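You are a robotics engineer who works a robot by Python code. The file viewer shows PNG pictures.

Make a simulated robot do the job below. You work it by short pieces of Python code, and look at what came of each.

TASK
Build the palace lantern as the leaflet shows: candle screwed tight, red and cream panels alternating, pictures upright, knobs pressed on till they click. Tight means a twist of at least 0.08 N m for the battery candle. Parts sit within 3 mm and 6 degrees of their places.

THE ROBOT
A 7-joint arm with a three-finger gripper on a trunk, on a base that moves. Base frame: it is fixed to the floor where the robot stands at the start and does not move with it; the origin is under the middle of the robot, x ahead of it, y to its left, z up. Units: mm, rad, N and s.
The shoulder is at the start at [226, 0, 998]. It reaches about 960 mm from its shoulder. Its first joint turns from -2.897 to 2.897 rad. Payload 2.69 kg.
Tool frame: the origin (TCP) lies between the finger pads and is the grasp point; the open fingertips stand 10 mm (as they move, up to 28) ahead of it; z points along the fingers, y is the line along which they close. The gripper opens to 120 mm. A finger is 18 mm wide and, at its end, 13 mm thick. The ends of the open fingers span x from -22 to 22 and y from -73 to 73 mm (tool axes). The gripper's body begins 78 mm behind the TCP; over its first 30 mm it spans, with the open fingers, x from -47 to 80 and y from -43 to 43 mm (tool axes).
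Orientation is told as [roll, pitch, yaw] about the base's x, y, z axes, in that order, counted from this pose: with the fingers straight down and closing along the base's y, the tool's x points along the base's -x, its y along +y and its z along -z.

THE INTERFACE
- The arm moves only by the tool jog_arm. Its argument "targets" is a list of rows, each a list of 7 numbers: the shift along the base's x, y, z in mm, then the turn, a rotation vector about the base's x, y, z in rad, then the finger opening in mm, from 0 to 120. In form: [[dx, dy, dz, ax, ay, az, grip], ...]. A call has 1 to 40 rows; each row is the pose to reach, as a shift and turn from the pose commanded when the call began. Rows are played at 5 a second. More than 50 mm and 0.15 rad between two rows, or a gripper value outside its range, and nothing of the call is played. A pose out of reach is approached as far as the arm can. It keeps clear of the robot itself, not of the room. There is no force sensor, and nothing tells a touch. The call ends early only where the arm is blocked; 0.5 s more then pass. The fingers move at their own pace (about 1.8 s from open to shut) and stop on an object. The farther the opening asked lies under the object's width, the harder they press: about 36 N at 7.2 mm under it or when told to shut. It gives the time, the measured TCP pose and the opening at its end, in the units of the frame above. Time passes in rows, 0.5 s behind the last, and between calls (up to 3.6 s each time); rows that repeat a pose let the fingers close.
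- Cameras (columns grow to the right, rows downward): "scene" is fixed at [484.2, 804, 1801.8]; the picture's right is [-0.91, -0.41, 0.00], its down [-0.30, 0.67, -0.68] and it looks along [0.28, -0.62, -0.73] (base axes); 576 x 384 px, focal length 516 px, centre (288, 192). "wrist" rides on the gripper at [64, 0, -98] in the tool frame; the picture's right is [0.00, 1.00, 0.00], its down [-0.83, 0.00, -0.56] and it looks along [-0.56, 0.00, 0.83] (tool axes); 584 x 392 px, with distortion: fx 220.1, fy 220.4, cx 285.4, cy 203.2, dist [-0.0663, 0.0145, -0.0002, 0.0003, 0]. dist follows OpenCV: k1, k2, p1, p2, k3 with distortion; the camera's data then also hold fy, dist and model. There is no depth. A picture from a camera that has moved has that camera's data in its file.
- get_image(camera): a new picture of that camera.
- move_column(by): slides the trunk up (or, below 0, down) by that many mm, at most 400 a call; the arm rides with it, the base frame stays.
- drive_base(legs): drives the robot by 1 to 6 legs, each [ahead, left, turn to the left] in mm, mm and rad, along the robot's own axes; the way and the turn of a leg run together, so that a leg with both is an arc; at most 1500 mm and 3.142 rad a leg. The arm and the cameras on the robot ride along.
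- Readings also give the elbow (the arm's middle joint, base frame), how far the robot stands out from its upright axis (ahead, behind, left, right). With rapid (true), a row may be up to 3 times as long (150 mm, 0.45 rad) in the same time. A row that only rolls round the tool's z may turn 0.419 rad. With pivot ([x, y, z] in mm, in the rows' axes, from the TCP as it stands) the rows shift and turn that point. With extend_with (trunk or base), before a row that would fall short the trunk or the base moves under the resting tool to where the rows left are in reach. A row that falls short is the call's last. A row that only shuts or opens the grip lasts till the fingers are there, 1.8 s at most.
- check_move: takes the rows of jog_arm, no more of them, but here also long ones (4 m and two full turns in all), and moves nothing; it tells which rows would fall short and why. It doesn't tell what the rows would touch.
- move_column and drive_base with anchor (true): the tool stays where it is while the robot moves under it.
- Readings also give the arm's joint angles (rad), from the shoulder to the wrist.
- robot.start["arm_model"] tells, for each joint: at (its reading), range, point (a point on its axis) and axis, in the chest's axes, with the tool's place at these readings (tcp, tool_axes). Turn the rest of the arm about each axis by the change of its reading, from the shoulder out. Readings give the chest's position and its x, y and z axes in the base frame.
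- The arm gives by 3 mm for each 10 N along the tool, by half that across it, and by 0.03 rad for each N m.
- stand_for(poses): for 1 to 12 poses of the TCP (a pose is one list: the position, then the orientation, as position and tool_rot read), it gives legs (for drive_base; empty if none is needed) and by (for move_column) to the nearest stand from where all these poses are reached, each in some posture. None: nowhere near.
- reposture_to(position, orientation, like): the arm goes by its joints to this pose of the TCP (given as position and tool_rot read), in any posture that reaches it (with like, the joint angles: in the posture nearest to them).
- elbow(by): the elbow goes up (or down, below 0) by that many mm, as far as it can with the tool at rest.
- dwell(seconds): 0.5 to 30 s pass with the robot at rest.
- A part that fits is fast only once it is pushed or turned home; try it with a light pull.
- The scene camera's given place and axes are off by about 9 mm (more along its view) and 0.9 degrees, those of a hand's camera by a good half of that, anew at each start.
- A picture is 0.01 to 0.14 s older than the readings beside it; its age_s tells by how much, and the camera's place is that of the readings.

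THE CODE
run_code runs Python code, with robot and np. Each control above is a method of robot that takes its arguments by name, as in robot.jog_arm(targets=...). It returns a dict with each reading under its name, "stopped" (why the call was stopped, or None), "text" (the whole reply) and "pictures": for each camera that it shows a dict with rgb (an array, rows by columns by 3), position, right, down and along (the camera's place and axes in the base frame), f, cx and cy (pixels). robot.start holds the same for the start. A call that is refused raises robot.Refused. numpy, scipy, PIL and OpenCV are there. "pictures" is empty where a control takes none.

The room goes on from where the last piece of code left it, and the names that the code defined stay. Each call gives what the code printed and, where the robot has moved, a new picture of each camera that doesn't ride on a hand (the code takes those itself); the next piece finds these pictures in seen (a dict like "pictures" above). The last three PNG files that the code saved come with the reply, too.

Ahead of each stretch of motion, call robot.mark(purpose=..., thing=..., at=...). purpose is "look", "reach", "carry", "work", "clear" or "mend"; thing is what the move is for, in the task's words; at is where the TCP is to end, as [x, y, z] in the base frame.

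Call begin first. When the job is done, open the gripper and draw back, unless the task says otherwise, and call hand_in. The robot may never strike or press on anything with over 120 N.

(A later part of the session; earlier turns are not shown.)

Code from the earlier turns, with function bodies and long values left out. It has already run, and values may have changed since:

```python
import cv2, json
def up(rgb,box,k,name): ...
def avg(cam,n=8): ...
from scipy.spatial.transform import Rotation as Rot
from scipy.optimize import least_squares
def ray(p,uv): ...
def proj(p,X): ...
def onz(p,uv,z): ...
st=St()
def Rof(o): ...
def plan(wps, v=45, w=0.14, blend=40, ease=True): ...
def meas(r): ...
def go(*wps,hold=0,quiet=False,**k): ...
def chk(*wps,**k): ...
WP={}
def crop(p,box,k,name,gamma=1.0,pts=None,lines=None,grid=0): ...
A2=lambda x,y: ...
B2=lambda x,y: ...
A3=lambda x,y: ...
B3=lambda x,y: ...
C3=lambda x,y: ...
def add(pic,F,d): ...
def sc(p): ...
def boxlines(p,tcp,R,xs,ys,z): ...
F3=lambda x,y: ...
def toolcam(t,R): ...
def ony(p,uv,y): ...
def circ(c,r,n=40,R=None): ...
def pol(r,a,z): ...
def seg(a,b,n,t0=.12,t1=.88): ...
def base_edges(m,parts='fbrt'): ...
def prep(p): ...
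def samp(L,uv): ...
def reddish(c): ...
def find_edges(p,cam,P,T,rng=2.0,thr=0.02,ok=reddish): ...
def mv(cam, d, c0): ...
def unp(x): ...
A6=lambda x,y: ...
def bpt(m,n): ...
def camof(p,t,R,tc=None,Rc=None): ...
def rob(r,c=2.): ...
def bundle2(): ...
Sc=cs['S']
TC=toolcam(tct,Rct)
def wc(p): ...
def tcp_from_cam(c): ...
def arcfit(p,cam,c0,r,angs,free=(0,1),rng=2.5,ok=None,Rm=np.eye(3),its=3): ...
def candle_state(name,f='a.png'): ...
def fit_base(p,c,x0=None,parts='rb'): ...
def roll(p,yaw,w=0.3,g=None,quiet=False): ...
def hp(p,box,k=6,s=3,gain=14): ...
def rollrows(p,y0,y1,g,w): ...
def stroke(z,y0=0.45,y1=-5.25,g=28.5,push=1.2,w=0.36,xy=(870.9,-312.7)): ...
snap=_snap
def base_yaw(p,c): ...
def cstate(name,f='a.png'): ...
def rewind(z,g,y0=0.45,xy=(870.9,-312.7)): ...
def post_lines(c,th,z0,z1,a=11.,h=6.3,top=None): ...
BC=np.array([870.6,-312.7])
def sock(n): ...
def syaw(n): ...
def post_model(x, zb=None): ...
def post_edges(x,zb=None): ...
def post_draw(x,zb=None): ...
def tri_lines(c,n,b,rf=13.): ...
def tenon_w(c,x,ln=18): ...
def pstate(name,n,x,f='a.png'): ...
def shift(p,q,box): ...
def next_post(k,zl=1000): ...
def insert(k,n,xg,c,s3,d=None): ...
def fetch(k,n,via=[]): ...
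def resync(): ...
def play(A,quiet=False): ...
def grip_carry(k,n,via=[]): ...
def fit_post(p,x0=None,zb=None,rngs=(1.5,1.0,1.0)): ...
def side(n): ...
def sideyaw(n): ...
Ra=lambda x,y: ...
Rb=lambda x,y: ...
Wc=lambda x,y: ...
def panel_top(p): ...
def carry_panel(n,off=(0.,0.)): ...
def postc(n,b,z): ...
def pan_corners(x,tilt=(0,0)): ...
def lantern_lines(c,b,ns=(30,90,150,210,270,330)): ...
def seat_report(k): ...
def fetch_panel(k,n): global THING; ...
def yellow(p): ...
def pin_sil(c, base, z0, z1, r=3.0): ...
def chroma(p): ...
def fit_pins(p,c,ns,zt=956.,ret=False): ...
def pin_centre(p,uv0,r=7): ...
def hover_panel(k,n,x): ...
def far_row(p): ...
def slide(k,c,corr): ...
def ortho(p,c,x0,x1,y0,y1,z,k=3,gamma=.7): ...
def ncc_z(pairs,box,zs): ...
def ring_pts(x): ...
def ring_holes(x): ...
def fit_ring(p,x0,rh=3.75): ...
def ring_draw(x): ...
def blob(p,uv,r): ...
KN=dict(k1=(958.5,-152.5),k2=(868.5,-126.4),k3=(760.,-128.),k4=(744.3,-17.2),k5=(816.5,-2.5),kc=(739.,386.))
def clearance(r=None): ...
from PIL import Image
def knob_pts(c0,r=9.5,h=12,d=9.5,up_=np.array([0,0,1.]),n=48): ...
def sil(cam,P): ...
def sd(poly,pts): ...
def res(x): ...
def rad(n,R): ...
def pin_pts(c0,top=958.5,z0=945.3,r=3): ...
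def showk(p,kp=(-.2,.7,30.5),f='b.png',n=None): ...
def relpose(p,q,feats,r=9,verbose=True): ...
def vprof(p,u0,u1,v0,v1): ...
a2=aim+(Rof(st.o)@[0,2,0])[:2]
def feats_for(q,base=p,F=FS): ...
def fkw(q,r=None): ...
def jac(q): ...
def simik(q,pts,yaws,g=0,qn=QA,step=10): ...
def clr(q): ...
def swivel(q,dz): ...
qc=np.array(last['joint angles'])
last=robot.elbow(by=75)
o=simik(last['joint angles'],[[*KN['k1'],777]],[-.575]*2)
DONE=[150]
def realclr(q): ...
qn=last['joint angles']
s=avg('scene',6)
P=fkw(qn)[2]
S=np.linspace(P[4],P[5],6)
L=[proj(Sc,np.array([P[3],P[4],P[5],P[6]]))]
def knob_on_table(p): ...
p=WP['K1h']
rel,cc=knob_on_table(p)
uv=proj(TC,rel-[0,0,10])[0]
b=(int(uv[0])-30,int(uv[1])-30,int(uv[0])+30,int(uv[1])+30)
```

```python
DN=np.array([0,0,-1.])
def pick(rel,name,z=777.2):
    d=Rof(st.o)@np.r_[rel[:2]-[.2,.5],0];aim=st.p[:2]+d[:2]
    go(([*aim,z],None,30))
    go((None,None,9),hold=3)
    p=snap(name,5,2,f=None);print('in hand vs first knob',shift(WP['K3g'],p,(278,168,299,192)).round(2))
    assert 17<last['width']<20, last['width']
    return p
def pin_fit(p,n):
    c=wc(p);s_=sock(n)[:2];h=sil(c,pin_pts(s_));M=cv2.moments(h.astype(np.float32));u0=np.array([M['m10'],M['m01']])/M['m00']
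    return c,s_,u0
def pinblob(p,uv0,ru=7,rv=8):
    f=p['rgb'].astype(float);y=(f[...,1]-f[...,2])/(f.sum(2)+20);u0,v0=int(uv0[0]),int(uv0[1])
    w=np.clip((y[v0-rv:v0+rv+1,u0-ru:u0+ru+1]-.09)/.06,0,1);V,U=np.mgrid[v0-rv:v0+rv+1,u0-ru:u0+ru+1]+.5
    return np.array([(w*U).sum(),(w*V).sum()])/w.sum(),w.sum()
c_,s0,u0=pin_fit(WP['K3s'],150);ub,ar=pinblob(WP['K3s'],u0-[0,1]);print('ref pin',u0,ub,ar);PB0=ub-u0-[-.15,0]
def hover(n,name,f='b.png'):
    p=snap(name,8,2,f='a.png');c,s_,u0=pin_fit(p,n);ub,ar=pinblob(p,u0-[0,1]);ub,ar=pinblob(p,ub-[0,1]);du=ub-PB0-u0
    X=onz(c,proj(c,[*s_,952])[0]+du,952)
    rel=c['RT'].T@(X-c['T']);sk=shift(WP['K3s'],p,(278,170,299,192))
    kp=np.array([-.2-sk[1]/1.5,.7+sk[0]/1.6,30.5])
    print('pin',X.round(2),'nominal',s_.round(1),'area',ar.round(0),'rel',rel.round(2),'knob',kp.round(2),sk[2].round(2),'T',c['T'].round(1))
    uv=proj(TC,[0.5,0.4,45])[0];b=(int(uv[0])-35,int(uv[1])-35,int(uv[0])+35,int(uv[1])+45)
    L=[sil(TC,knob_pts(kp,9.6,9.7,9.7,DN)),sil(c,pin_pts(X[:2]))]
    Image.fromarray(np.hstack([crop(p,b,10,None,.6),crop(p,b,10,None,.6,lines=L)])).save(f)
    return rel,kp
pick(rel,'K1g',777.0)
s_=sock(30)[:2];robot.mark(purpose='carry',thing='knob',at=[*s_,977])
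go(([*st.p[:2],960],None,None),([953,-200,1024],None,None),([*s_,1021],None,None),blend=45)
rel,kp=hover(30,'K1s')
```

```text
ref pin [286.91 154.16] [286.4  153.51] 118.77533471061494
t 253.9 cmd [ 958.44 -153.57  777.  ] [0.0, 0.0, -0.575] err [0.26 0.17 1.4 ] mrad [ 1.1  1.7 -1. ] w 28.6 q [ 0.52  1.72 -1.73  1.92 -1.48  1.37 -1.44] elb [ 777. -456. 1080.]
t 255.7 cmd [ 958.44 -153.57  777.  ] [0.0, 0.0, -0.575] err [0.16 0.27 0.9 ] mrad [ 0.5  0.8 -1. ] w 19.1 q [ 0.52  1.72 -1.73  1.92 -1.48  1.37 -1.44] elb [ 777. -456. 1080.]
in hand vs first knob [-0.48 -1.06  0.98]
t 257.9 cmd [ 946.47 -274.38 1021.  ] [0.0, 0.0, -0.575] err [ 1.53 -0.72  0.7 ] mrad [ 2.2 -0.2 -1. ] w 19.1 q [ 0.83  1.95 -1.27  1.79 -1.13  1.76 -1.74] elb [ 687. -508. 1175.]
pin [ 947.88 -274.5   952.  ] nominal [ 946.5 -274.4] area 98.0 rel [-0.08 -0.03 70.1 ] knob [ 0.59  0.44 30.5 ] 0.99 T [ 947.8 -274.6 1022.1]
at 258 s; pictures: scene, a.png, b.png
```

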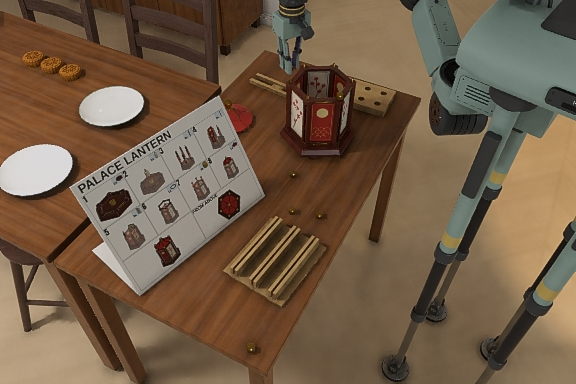

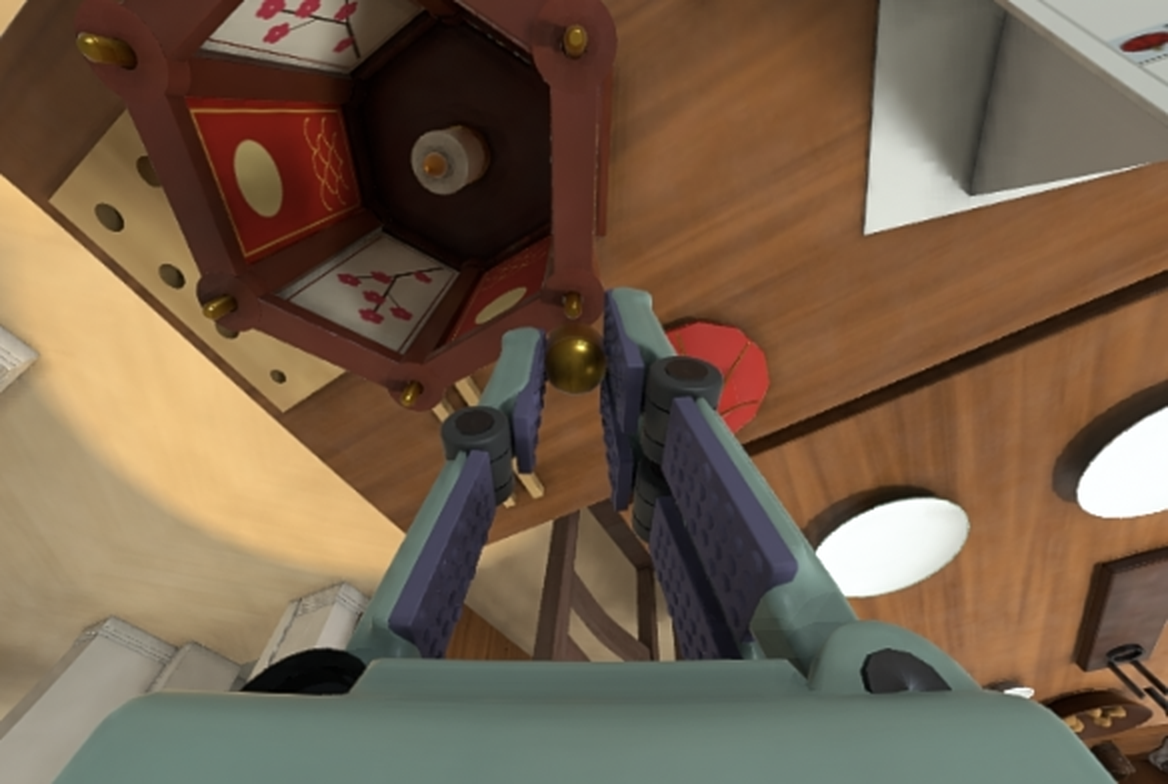

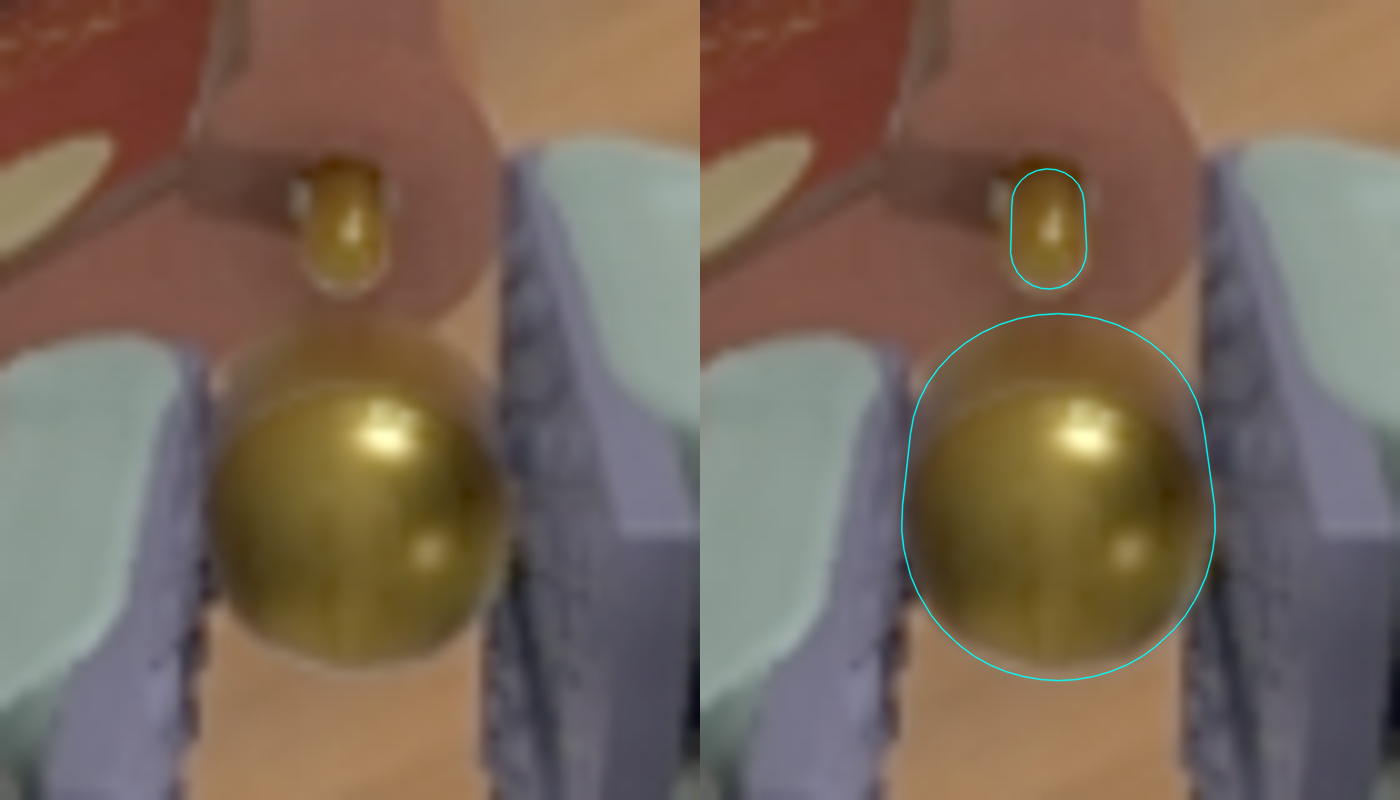

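```python
def press(rel,kp,name,zh):
    d=Rof(st.o)@np.r_[rel[:2]-kp[:2],0];aim=st.p[:2]+d[:2]
    robot.mark(purpose='work',thing='knob',at=[*aim,zh])
    A=plan([([*aim,995],None,None),([*aim,zh+5],None,None)],v=12,blend=5,ease=False)
    tail=np.repeat(A[-1:],5,0);tail[:,2]=zh+np.array([0,-3,-5.5,-7,-7]);play(np.r_[A,tail])
    p=snap(name+'p',8,2,f=None);zp=wc(p)['T'][2]
    go(([*aim,zh+2],None,None),v=5,hold=1)
    l=snap(name+'l',8,2,f='a.png');zl=wc(l)['T'][2]
    print('z pressed',zp.round(1),'pulled',zl.round(1),'slip in press',shift(WP[name+'s'],p,(278,170,299,192)).round(2),'slip in pull',shift(p,l,(278,170,299,192)).round(2),'boss',shift(p,l,(274,150,301,162)).round(2))
    b=(248,130,328,210)
    Image.fromarray(np.hstack([crop(x_,b,9,None,.6) for x_ in (p,l)])).save('b.png')
    dimg=np.clip(128+2*(l['rgb'].astype(int)-p['rgb']),0,255).astype(np.uint8);up(dimg,None,2,'c.png')
    return aim
aim=press(np.array([-.08,-.3]),np.array([.2,.44]),'K1',977.4)
```

```text
t 259.9 cmd [ 946.3  -275.15  970.4 ] [0.0, 0.0, -0.575] err [0.7  1.05 4.3 ] mrad [-0.8  0.5 -2. ] w 18.1 q [ 0.84  1.89 -1.33  1.86 -1.2   1.7  -1.72] elb [ 687. -521. 1152.]
t 260.7 cmd [ 946.3  -275.15  979.4 ] [0.0, 0.0, -0.575] err [1.9  0.75 0.6 ] mrad [ 0.3  2.2 -2. ] w 18.1 q [ 0.83  1.89 -1.32  1.86 -1.19  1.7  -1.72] elb [ 687. -516. 1156.]
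z pressed 975.3 pulled 980.6 slip in press [0.35 2.42 0.99] slip in pull [-0.09 -0.01  1.  ] boss [-0.88 -1.85  0.94]
at 261 s; pictures: scene, a.png, b.png, c.png
```

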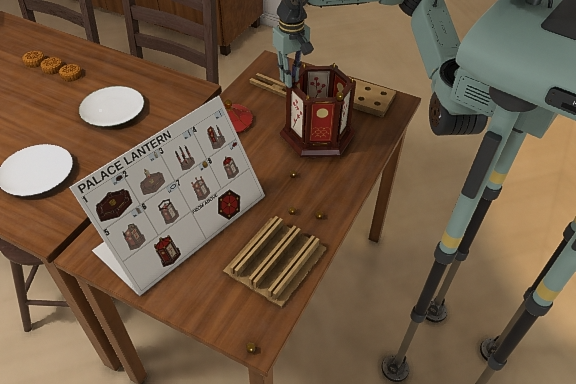

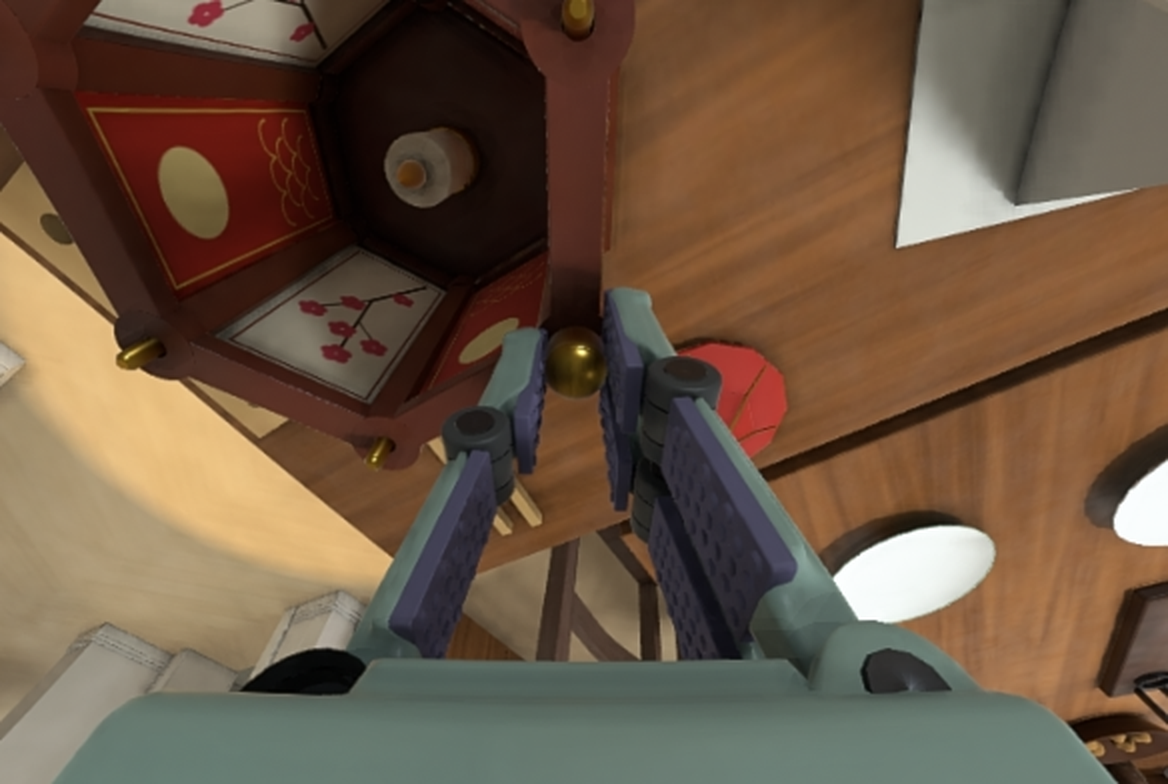

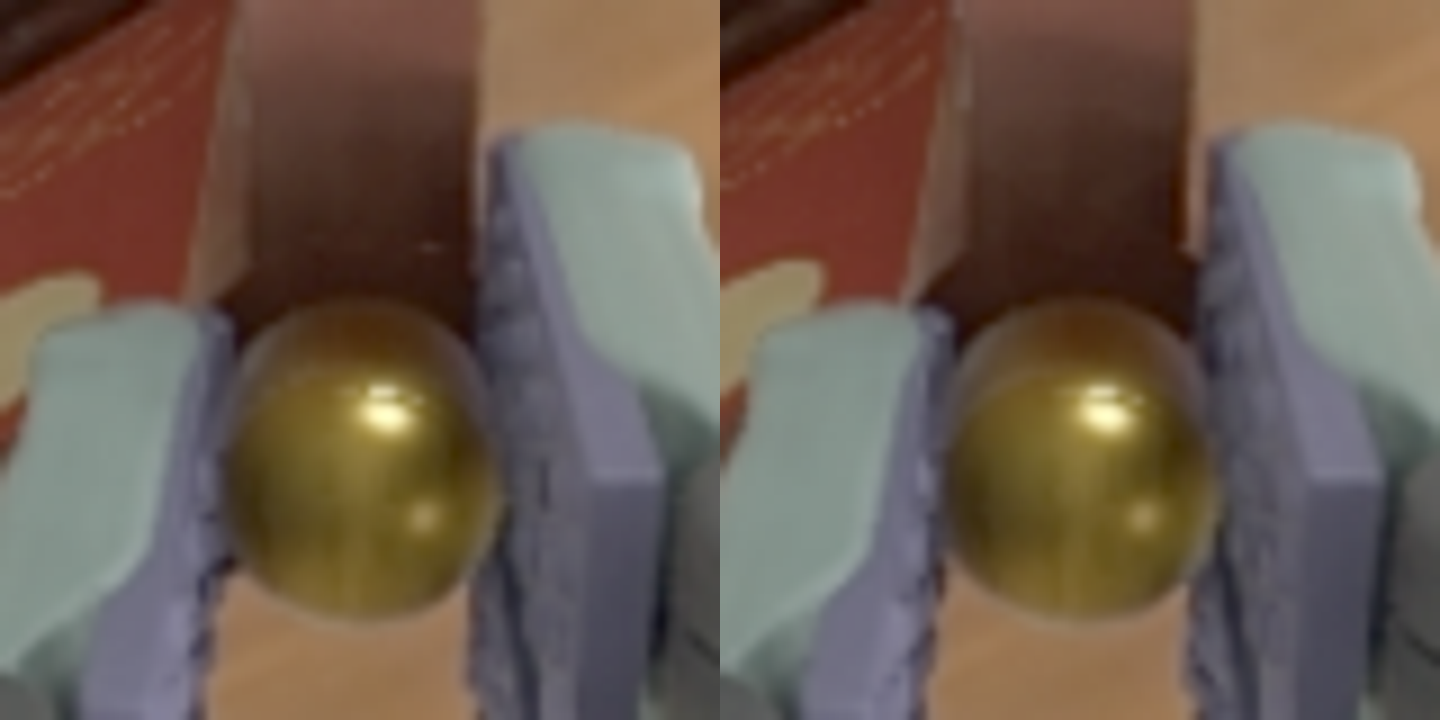

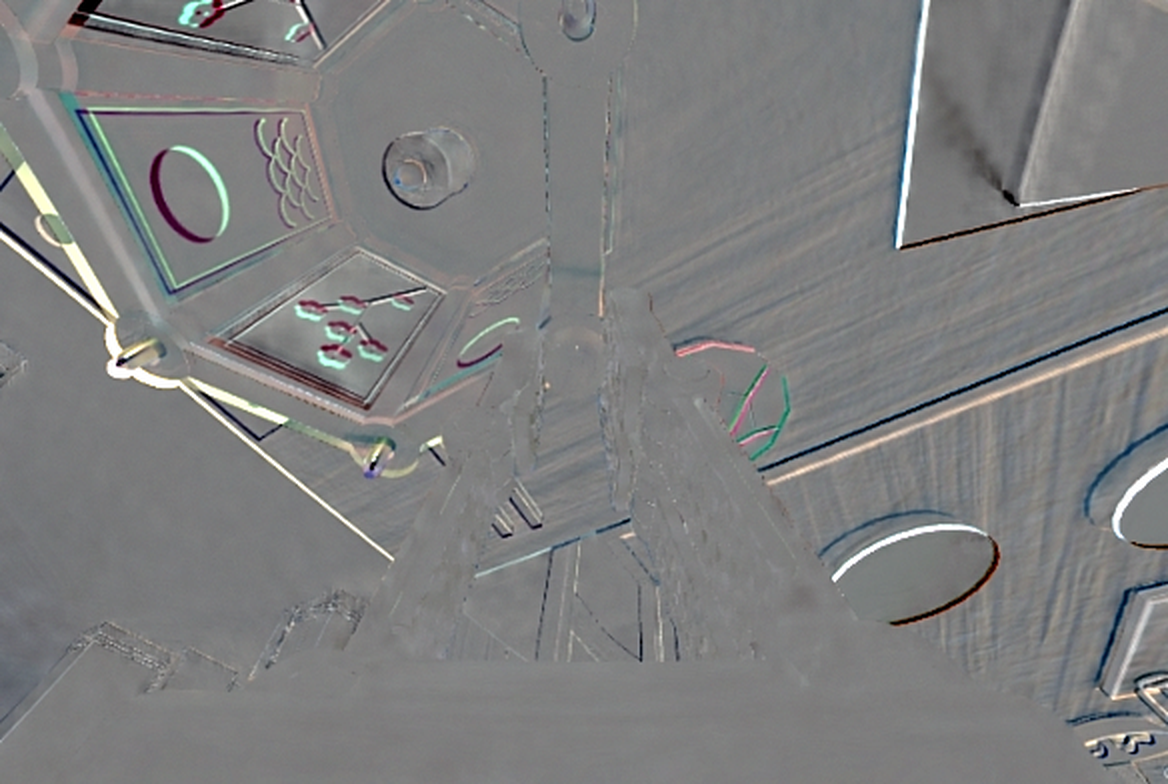

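```python
p=WP['K1p'];l=WP['K1l']
FS1=[((450,123),747),((511,103),747),((204,87),850),((389,198),750),((372,186),765),((265,255),775),((130,217),780),((425,292),750),((495,278),750),((160,105),790),((28,115),780),((220,222),775),((300,268),747),((145,70),800)]
x,cl=relpose(p,l,FS1);cp=wc(p)
def track(p,l,cp,cl,uv,z,r=6):
    b=(int(uv[0])-r,int(uv[1])-r,int(uv[0])+r,int(uv[1])+r);s=shift(p,l,b);X=onz(cp,uv,z);u0=proj(cl,X)[0];du=proj(cl,X+[0,0,1])[0]-u0
    d=np.array(uv)+s[:2]-u0;print(uv,'shift',s.round(2),'vs static',d.round(2),'per mm up',du.round(2),'rise',(d@du/(du@du)).round(1))
for uv,z in [((275,160),945),((273,36),945),((307,35),945),((202,231),945),((66,180),955),((58,162),945),((90,190),945),((186,232),955),((288,8),955),((172,224),945)]:
    track(p,l,cp,cl,uv,z)
Image.fromarray(np.vstack([crop(x_,(30,0,330,250),3.2,None,.6) for x_ in (p,l)])).save('a.png')
```

```text
rel [ 0.53 -0.29  4.11  2.46  1.03  1.35] n 12 rms 0.349
(275, 160) shift [-0.7  -0.81  0.95] vs static [-0.82  2.56] per mm up [-0.06  0.6 ] rise 4.3
(273, 36) shift [0.52 0.32 0.98] vs static [0.1  0.92] per mm up [-0.1  -0.18] rise -4.2
(307, 35) shift [-0.3  -0.06  0.92] vs static [0.34 0.45] per mm up [ 0.16 -0.19] rise -0.5
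(202, 231) shift [ 0.93 -3.74  0.98] vs static [-0.23  0.13] per mm up [-0.39  0.82] rise 0.2
(66, 180) shift [ 2.85 -2.94  0.97] vs static [-1.27  0.92] per mm up [-1.22  0.71] rise 1.1
(58, 162) shift [3.58 1.36 0.87] vs static [-0.6   4.74] per mm up [-1.24  0.59] rise 1.9
(90, 190) shift [-1.36 -3.27  0.97] vs static [-4.59  0.34] per mm up [-0.98  0.69] rise 3.3
(186, 232) shift [ 1.09 -4.08  0.95] vs static [-0.45  0.13] per mm up [-0.49  0.89] rise 0.3
(288, 8) shift [-0.43  0.02  0.9 ] vs static [-0.45 -0.27] per mm up [ 0.02 -0.45] rise 0.6
(172, 224) shift [ 1.44 -3.46  0.98] vs static [-0.22  0.36] per mm up [-0.53  0.8 ] rise 0.4
at 261 s; pictures: a.png
```

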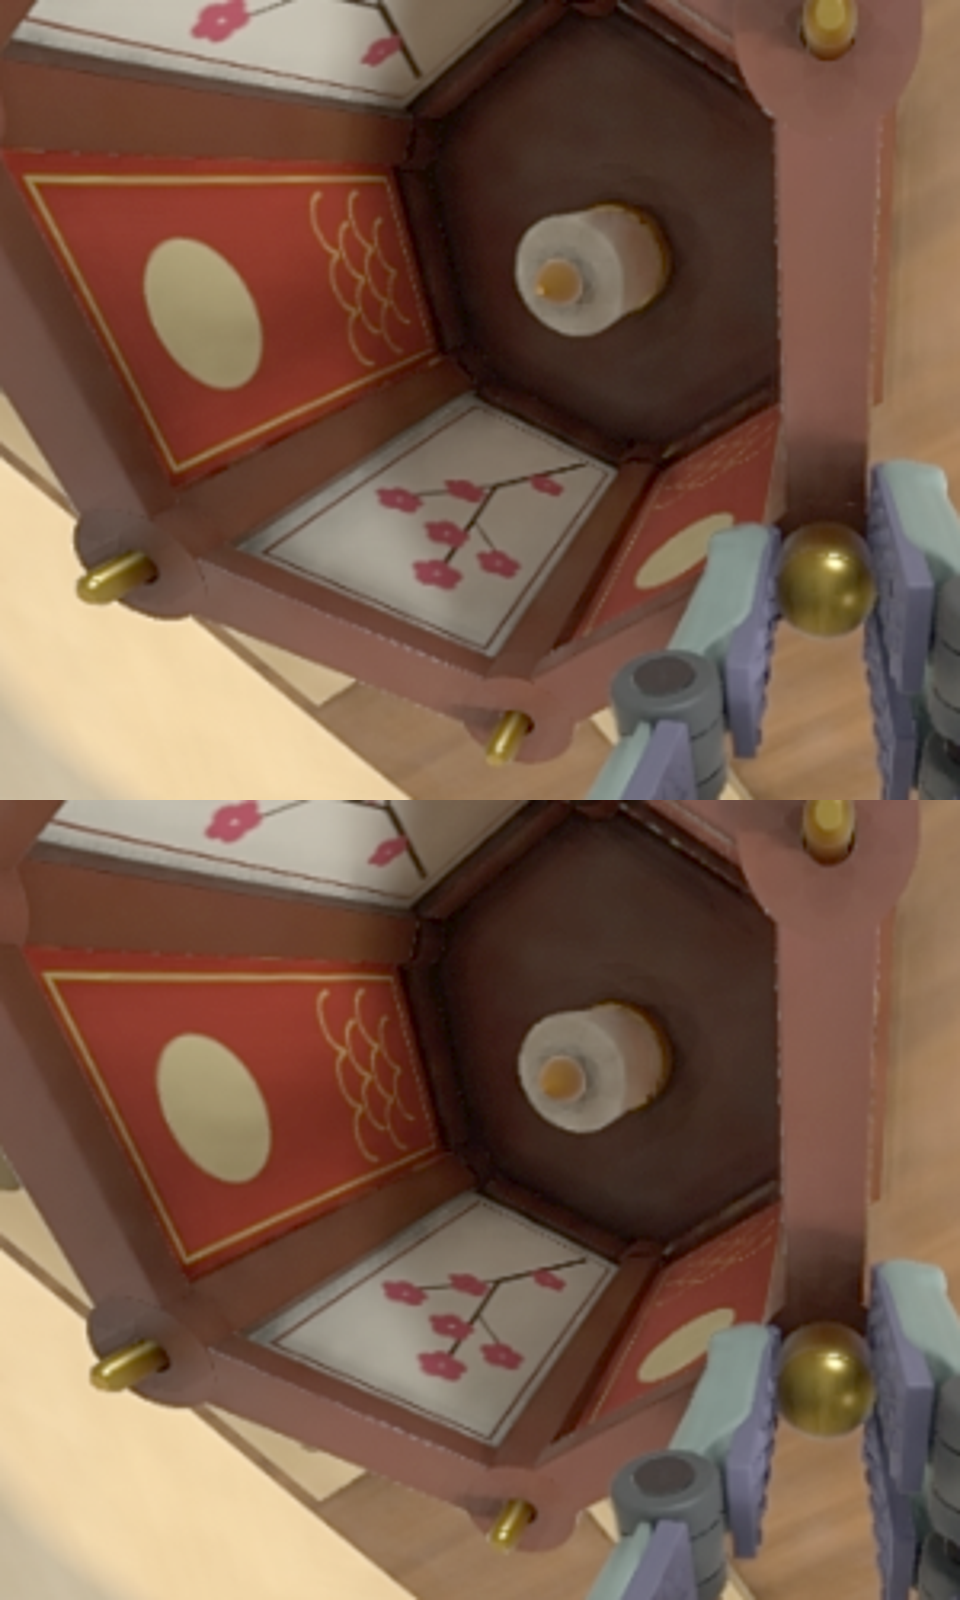

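```python
FS1=[((450,123),747),((511,103),747),((205,87),850),((390,196),750),((378,183),765),((265,257),775),((425,292),750),((492,278),750),((160,105),790),((172,165),860),((202,151),810),((88,143),915),((48,55),915),((152,52),780),((100,95),880),((110,85),880),((105,10),870),((152,17),810),((420,232),747)]
FS1=[f for f in FS1 if f[0] not in ((100,95),(110,85),(420,232))]
x,cl=relpose(p,l,FS1,r=8)
for uv,z in FS1: track(p,l,cp,cl,uv,z,8)
print()
for uv,z in [((273,36),945),((307,35),945),((202,231),945),((186,232),955),((62,181),957),((58,162),945),((88,189),945),((288,6),958),((288,17),945)]:
    track(p,l,cp,cl,uv,z,5)
b=(262,135,312,175)
Image.fromarray(np.hstack([crop(x_,b,16,None,.45) for x_ in (p,l)])).save('a.png')
X=onz(cp,(275.7,159.4),945.3);print('notch static',proj(cl,X)-[275.7,159.4],'with +1mm',proj(cl,X+[0,0,1])-proj(cl,X))
b=(262,0,322,50)
Image.fromarray(np.hstack([crop(x_,b,13,None,.45) for x_ in (p,l)])).save('b.png')
```

```text
rel [ 0.49 -0.34  4.38  2.37  1.11  1.22] n 13 rms 0.112
(450, 123) shift [-2.   -0.6   0.99] vs static [0.18 0.09] per mm up [0.41 0.17] rise 0.4
(511, 103) shift [-3.2  -0.41  0.99] vs static [-0.06 -0.02] per mm up [0.58 0.12] rise -0.1
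(205, 87) shift [ 1.05 -0.94  0.89] vs static [-0.21  0.08] per mm up [-0.33  0.12] rise 0.6
(390, 196) shift [-1.13 -1.2   0.95] vs static [0.09 0.04] per mm up [0.22 0.3 ] rise 0.2
(378, 183) shift [-1.1  -1.24  0.97] vs static [0.08 0.03] per mm up [0.21 0.3 ] rise 0.2
(265, 257) shift [-0.25 -1.37  0.99] vs static [-0.09  0.13] per mm up [-0.04  0.38] rise 0.4
(425, 292) shift [-0.95 -1.46  1.  ] vs static [ 0.16 -0.21] per mm up [0.19 0.34] rise -0.3
(492, 278) shift [-1.72 -1.29  1.  ] vs static [-0.06 -0.02] per mm up [0.3  0.33] rise -0.1
(160, 105) shift [ 1.2  -1.24  0.96] vs static [-0.17 -0.29] per mm up [-0.38  0.15] rise 0.1
(172, 165) shift [ 1.35 -2.2   0.98] vs static [ 0.   -0.18] per mm up [-0.39  0.38] rise -0.2
(202, 151) shift [ 0.77 -1.54  0.96] vs static [-0.01 -0.09] per mm up [-0.25  0.28] rise -0.2
(88, 143) shift [nan nan nan] vs static [nan nan] per mm up [-0.93  0.42] rise nan
(48, 55) shift [nan nan nan] vs static [nan nan] per mm up [-1.41 -0.03] rise nan
(152, 52) shift [ 1.64 -0.31  0.98] vs static [-0.05 -0.02] per mm up [-0.44 -0.01] rise 0.1
(105, 10) shift [3.85 0.27 0.99] vs static [0.02 0.06] per mm up [-0.92 -0.25] rise -0.0
(152, 17) shift [2.14 0.33 0.99] vs static [0.01 0.13] per mm up [-0.52 -0.16] rise -0.1

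(273, 36) shift [0.55 0.28 0.97] vs static [-0.01  0.8 ] per mm up [-0.1  -0.18] rise -3.4
(307, 35) shift [-0.2  -0.29  0.93] vs static [0.38 0.14] per mm up [ 0.16 -0.19] rise 0.6
(202, 231) shift [ 1.75 -4.86  0.97] vs static [ 0.39 -0.78] per mm up [-0.38  0.82] rise -1.0
(186, 232) shift [ 1.1  -4.12  0.94] vs static [-0.68  0.32] per mm up [-0.49  0.88] rise 0.6
(62, 181) shift [nan nan nan] vs static [nan nan] per mm up [-1.25  0.72] rise nan
(58, 162) shift [2.89 1.49 0.76] vs static [-1.76  5.01] per mm up [-1.23  0.59] rise 2.7
(88, 189) shift [-2.08 -2.77  0.73] vs static [-5.75  1.  ] per mm up [-0.99  0.69] rise 4.4
(288, 6) shift [-0.4   0.11  0.94] vs static [-0.55 -0.41] per mm up [ 0.02 -0.48] rise 0.8
(288, 17) shift [0.66 0.81 0.85] vs static [0.58 0.66] per mm up [ 0.02 -0.33] rise -1.9
notch static [[ 0.23 -3.52]] with +1mm [[-0.06  0.6 ]]
at 261 s; pictures: a.png, b.png
```

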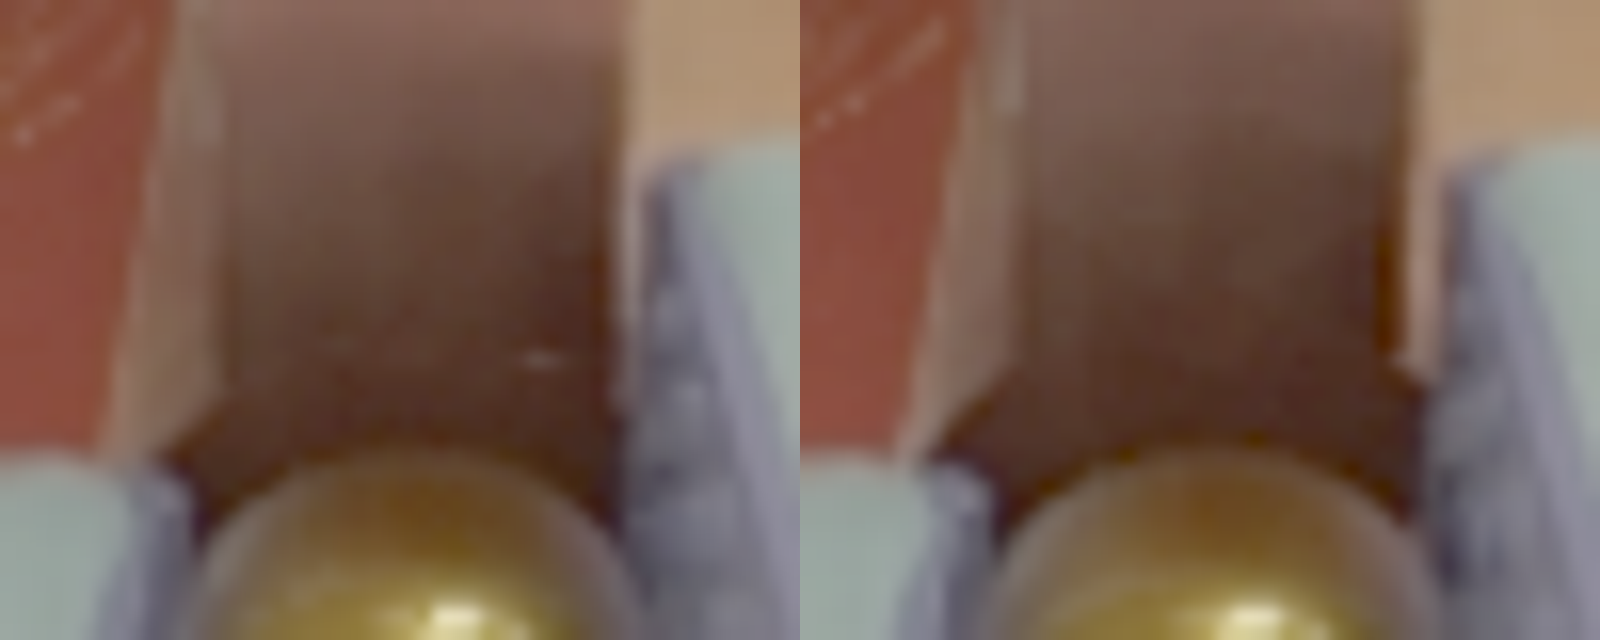

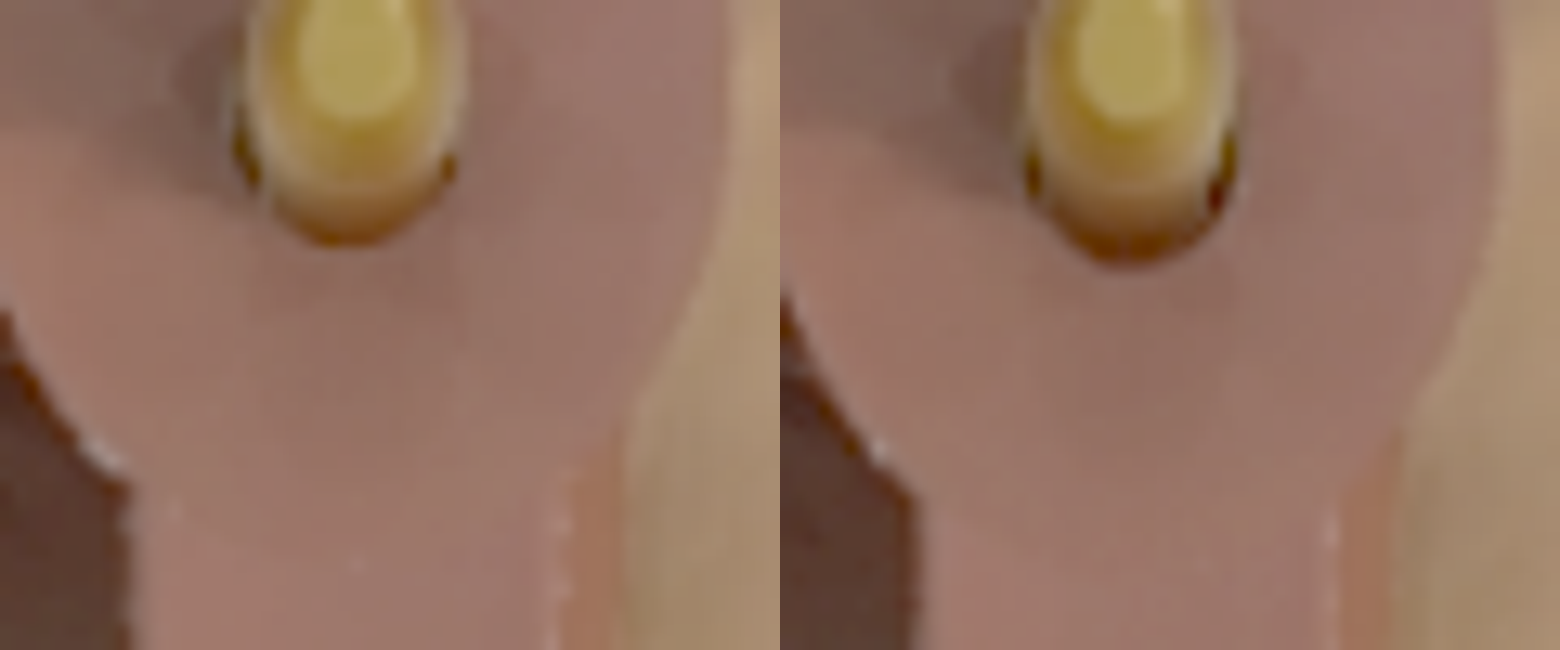

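```python
def gray(p): return cv2.cvtColor(p['rgb'],cv2.COLOR_RGB2GRAY).astype(np.float32)
def wshift(p,cp,q,cq,X,r=8):
    # patch of q around X, predicted from p through the level plane at X; returns where X is in q
    uq=proj(cq,X)[0];u0,v0=int(uq[0]),int(uq[1])
    if min(u0,v0)<r+1 or u0+r+1>584 or v0+r+1>392:return None
    g=np.array([[-r,-r],[r,-r],[r,r],[-r,r]])+[u0,v0];W=np.array([onz(cq,uv,X[2]) for uv in g]);up_=proj(cp,W)
    if up_.min()<0 or up_[:,0].max()>584 or up_[:,1].max()>392:return None
    H=cv2.getPerspectiveTransform((g-[u0-r,v0-r]-.5).astype(np.float32),(up_-.5).astype(np.float32))
    t=cv2.warpPerspective(gray(p),H,(2*r,2*r),flags=cv2.INTER_CUBIC|cv2.WARP_INVERSE_MAP)
    M=np.float32([[1,0,u0-r],[0,1,v0-r]])
    try: cc,M=cv2.findTransformECC(t,gray(q),M,cv2.MOTION_TRANSLATION,(3,100,1e-5),None,1)
    except cv2.error:return None
    return uq+[M[0,2]-(u0-r),M[1,2]-(v0-r)],cc
def regis(p,cp,q,XS,cq=None,ccmin=.93,r=8):
    cq=cq or wc(q)
    for it in range(2):
        P=[];U=[]
        for X in XS:
            o=wshift(p,cp,q,cq,X,r)
            if o is not None and o[1]>ccmin:P.append(X);U.append(o[0])
        P=np.array(P);U=np.array(U);c0=cq
        cam=lambda x:camof(q,c0['T']+x[:3],Rot.from_rotvec(x[3:]/1000).as_matrix()@c0['RT'])
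        s=least_squares(lambda x:(proj(cam(x),P)-U).ravel(),np.zeros(6),loss='cauchy',f_scale=.15);cq=cam(s.x)
    print('n',len(P),'med',np.median(np.abs(s.fun)).round(2),'T',cq['T'].round(2))
    return cq
XS=[onz(cp,uv,z) for uv,z in FS1]+[np.r_[sock(n)[:2],954] for n in (90,270,330)]
cs=wc(WP['K1s']);pin30=cs['T']+cs['RT']@[-.08,-.3,70.1]
for nm in ('K1p','K1l'):
    cq=regis(WP['K1s'],cs,WP[nm],XS);print(nm,'pin (as it stood) in tool',(cq['RT'].T@(pin30-cq['T'])).round(2))
    for X,lab in ((np.r_[sock(330)[:2],956],'pin330'),(np.r_[sock(330)[:2]+[8,-8],945.3],'boss330'),(np.r_[sock(90)[:2],957],'pin90')):
        o=wshift(WP['K1s'],cs,WP[nm],cq,X,6)
        if o:print('  ',lab,(o[0]-proj(cq,X)[0]).round(2),round(o[1],2))
```

```text
n 10 med 0.1 T [ 947.62 -274.57  973.86]
K1p pin (as it stood) in tool [-0.14 -0.13 21.86]
   pin330 [ 2.33 -3.57] 0.87
   boss330 [ 0.56 -0.37] 0.88
n 9 med 0.08 T [ 948.08 -274.88  977.97]
K1l pin (as it stood) in tool [ 0.35 -0.17 25.97]
   pin330 [ 1.28 -2.49] 0.88
   boss330 [-0.25  0.21] 0.89
at 261 s; pictures: none, as the robot has not moved
```

```python
aim2=aim+(Rof(st.o)@[.1,-.7,0])[:2]
robot.mark(purpose='mend',thing='knob',at=[*aim2,974])
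go(([*aim,986],None,None),([*aim2,991],None,None),([*aim2,984],None,None),([*aim2,977.5],None,None),v=6,blend=1)
a=snap('K1r1',8,2,f=None)
go(([*aim2,974.3],None,None),v=4,quiet=True)
b_=snap('K1r2',8,2,f=None)
go(([*aim2,966],None,None),v=2.5,hold=1)
c_=snap('K1r3',8,2,f='a.png')
for q_,z in ((a,977.5),(b_,974.3),(c_,966)):
    x,_=relpose(l,q_,feats_for(l,p,FS1),r=8,verbose=False);print('cmd dz',round(z-979.4,1),'real',x.round(2),'knob shift',shift(l,q_,(278,170,299,192)).round(2),q_['width'])
Image.fromarray(np.hstack([crop(x_,(258,130,318,210),9,None,.6) for x_ in (a,b_,c_)])).save('b.png')
```

```text
t 262.2 cmd [ 945.84 -275.68  977.5 ] [0.0, 0.0, -0.575] err [1.86 0.48 0.  ] mrad [ 0.3  2.2 -2. ] w 18.1 q [ 0.84  1.9  -1.34  1.86 -1.18  1.69 -1.73] elb [ 686. -518. 1156.]
t 264.0 cmd [ 945.84 -275.68  966.  ] [0.0, 0.0, -0.575] err [ 0.26  0.48 10.2 ] mrad [-0.3 -2.2 -2. ] w 18.1 q [ 0.84  1.9  -1.34  1.86 -1.19  1.69 -1.73] elb [ 685. -520. 1158.]
cmd dz -1.9 real [-0.27 -0.74 -2.81 -0.38  0.34  0.1 ] knob shift [-0.01  0.01  1.  ] 18.1
cmd dz -5.1 real [-0.36 -0.56 -4.49 -0.82 -1.22  0.16] knob shift [-0.01  0.06  1.  ] 18.1
cmd dz -13.4 real [-0.46 -0.12 -4.46 -2.43 -4.17 -0.15] knob shift [-0.04  0.09  1.  ] 18.1
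at 264 s; pictures: scene, a.png, b.png
```

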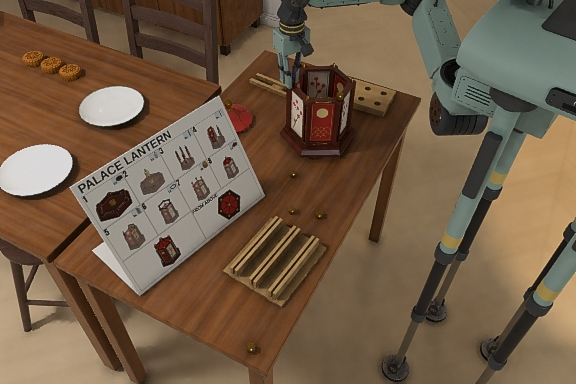

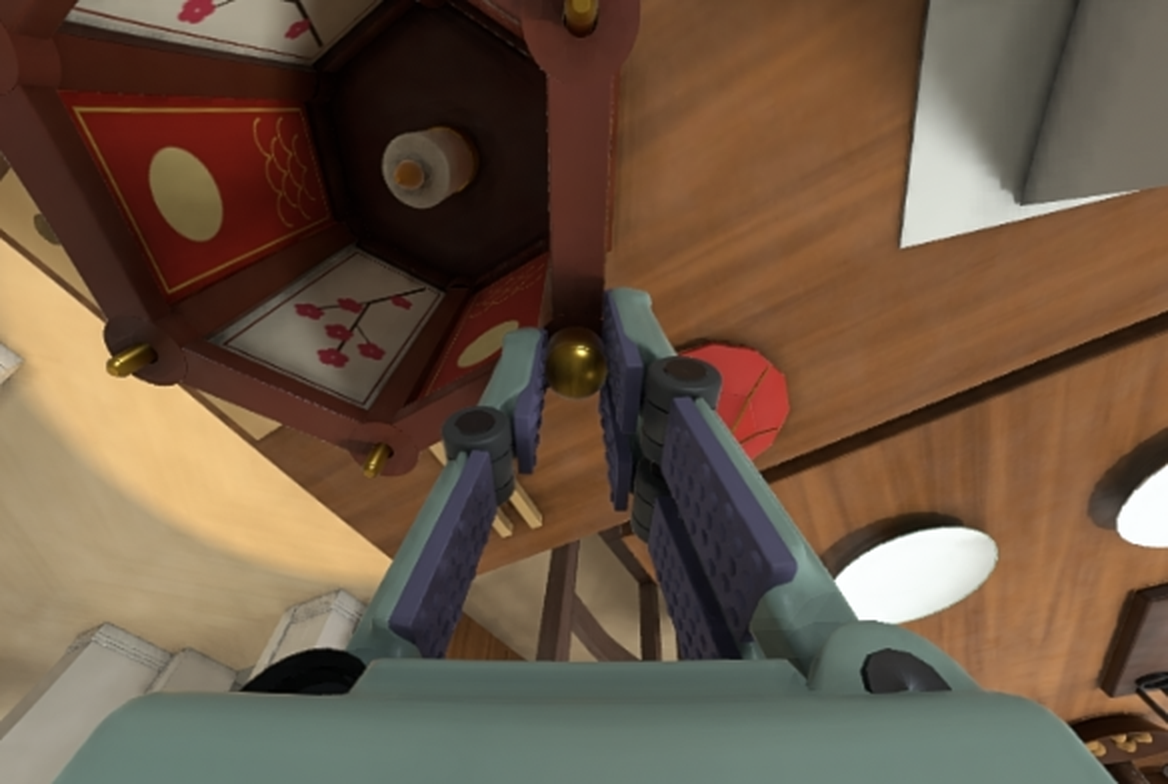

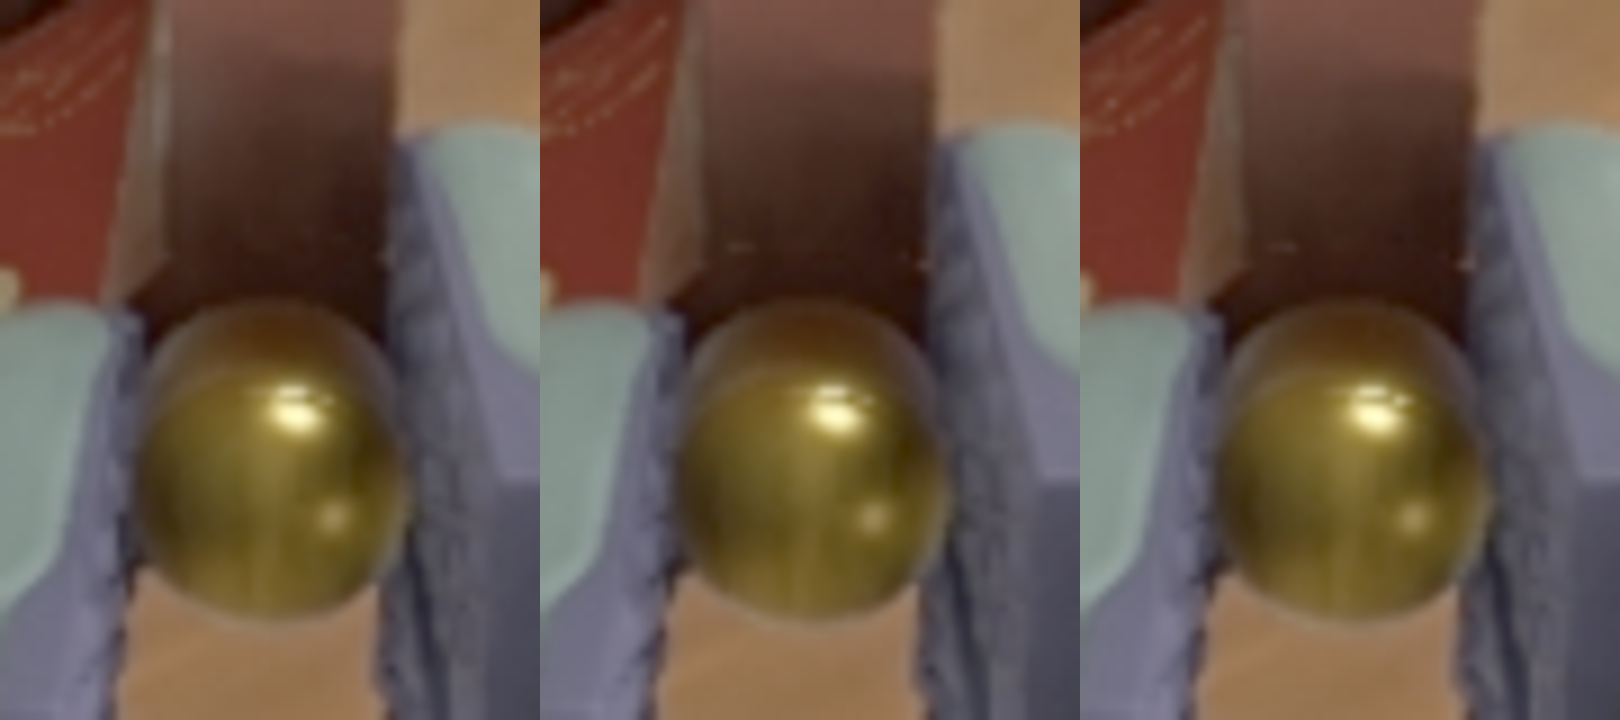

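```python
go(([*aim2,978.5],None,None),v=5,hold=1)
l2=snap('K1r4',8,2,f='a.png')
x,cl2=relpose(c_,l2,feats_for(c_,p,FS1),r=8);cc_=wc(c_)
for uv,z in [((273,36),945),((307,35),945),((202,231),945),((186,232),955)]:
    track(c_,l2,cc_,cl2,uv,z,6)
X=onz(cc_,(275.7,159.4),945.3);print('notch static',proj(cl2,X)-[275.7,159.4])
Image.fromarray(np.hstack([crop(x_,(262,135,312,175),16,None,.45) for x_ in (c_,l2)])).save('b.png')
Image.fromarray(np.hstack([crop(x_,(165,205,225,250),13,None,.45) for x_ in (c_,l2)])).save('c.png')
```

```text
t 265.3 cmd [ 945.84 -275.68  978.5 ] [0.0, 0.0, -0.575] err [1.06 0.88 1.  ] mrad [ 0.3  2.2 -2. ] w 18.1 q [ 0.84  1.9  -1.33  1.86 -1.18  1.69 -1.73] elb [ 684. -517. 1158.]
rel [0.31 0.02 3.34 1.06 4.16 0.68] n 16 rms 0.174
(273, 36) shift [0.4  1.48 0.98] vs static [0.21 1.15] per mm up [-0.1  -0.17] rise -5.5
(307, 35) shift [-0.17  1.02  0.87] vs static [0.6  0.65] per mm up [ 0.16 -0.18] rise -0.4
(202, 231) shift [ 0.98 -2.57  0.98] vs static [-0.02  0.29] per mm up [-0.39  0.82] rise 0.3
(186, 232) shift [ 1.16 -2.46  0.95] vs static [-0.15  0.71] per mm up [-0.49  0.89] rise 0.7
notch static [[-0.   -2.29]]
at 265 s; pictures: scene, a.png, b.png, c.png
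```

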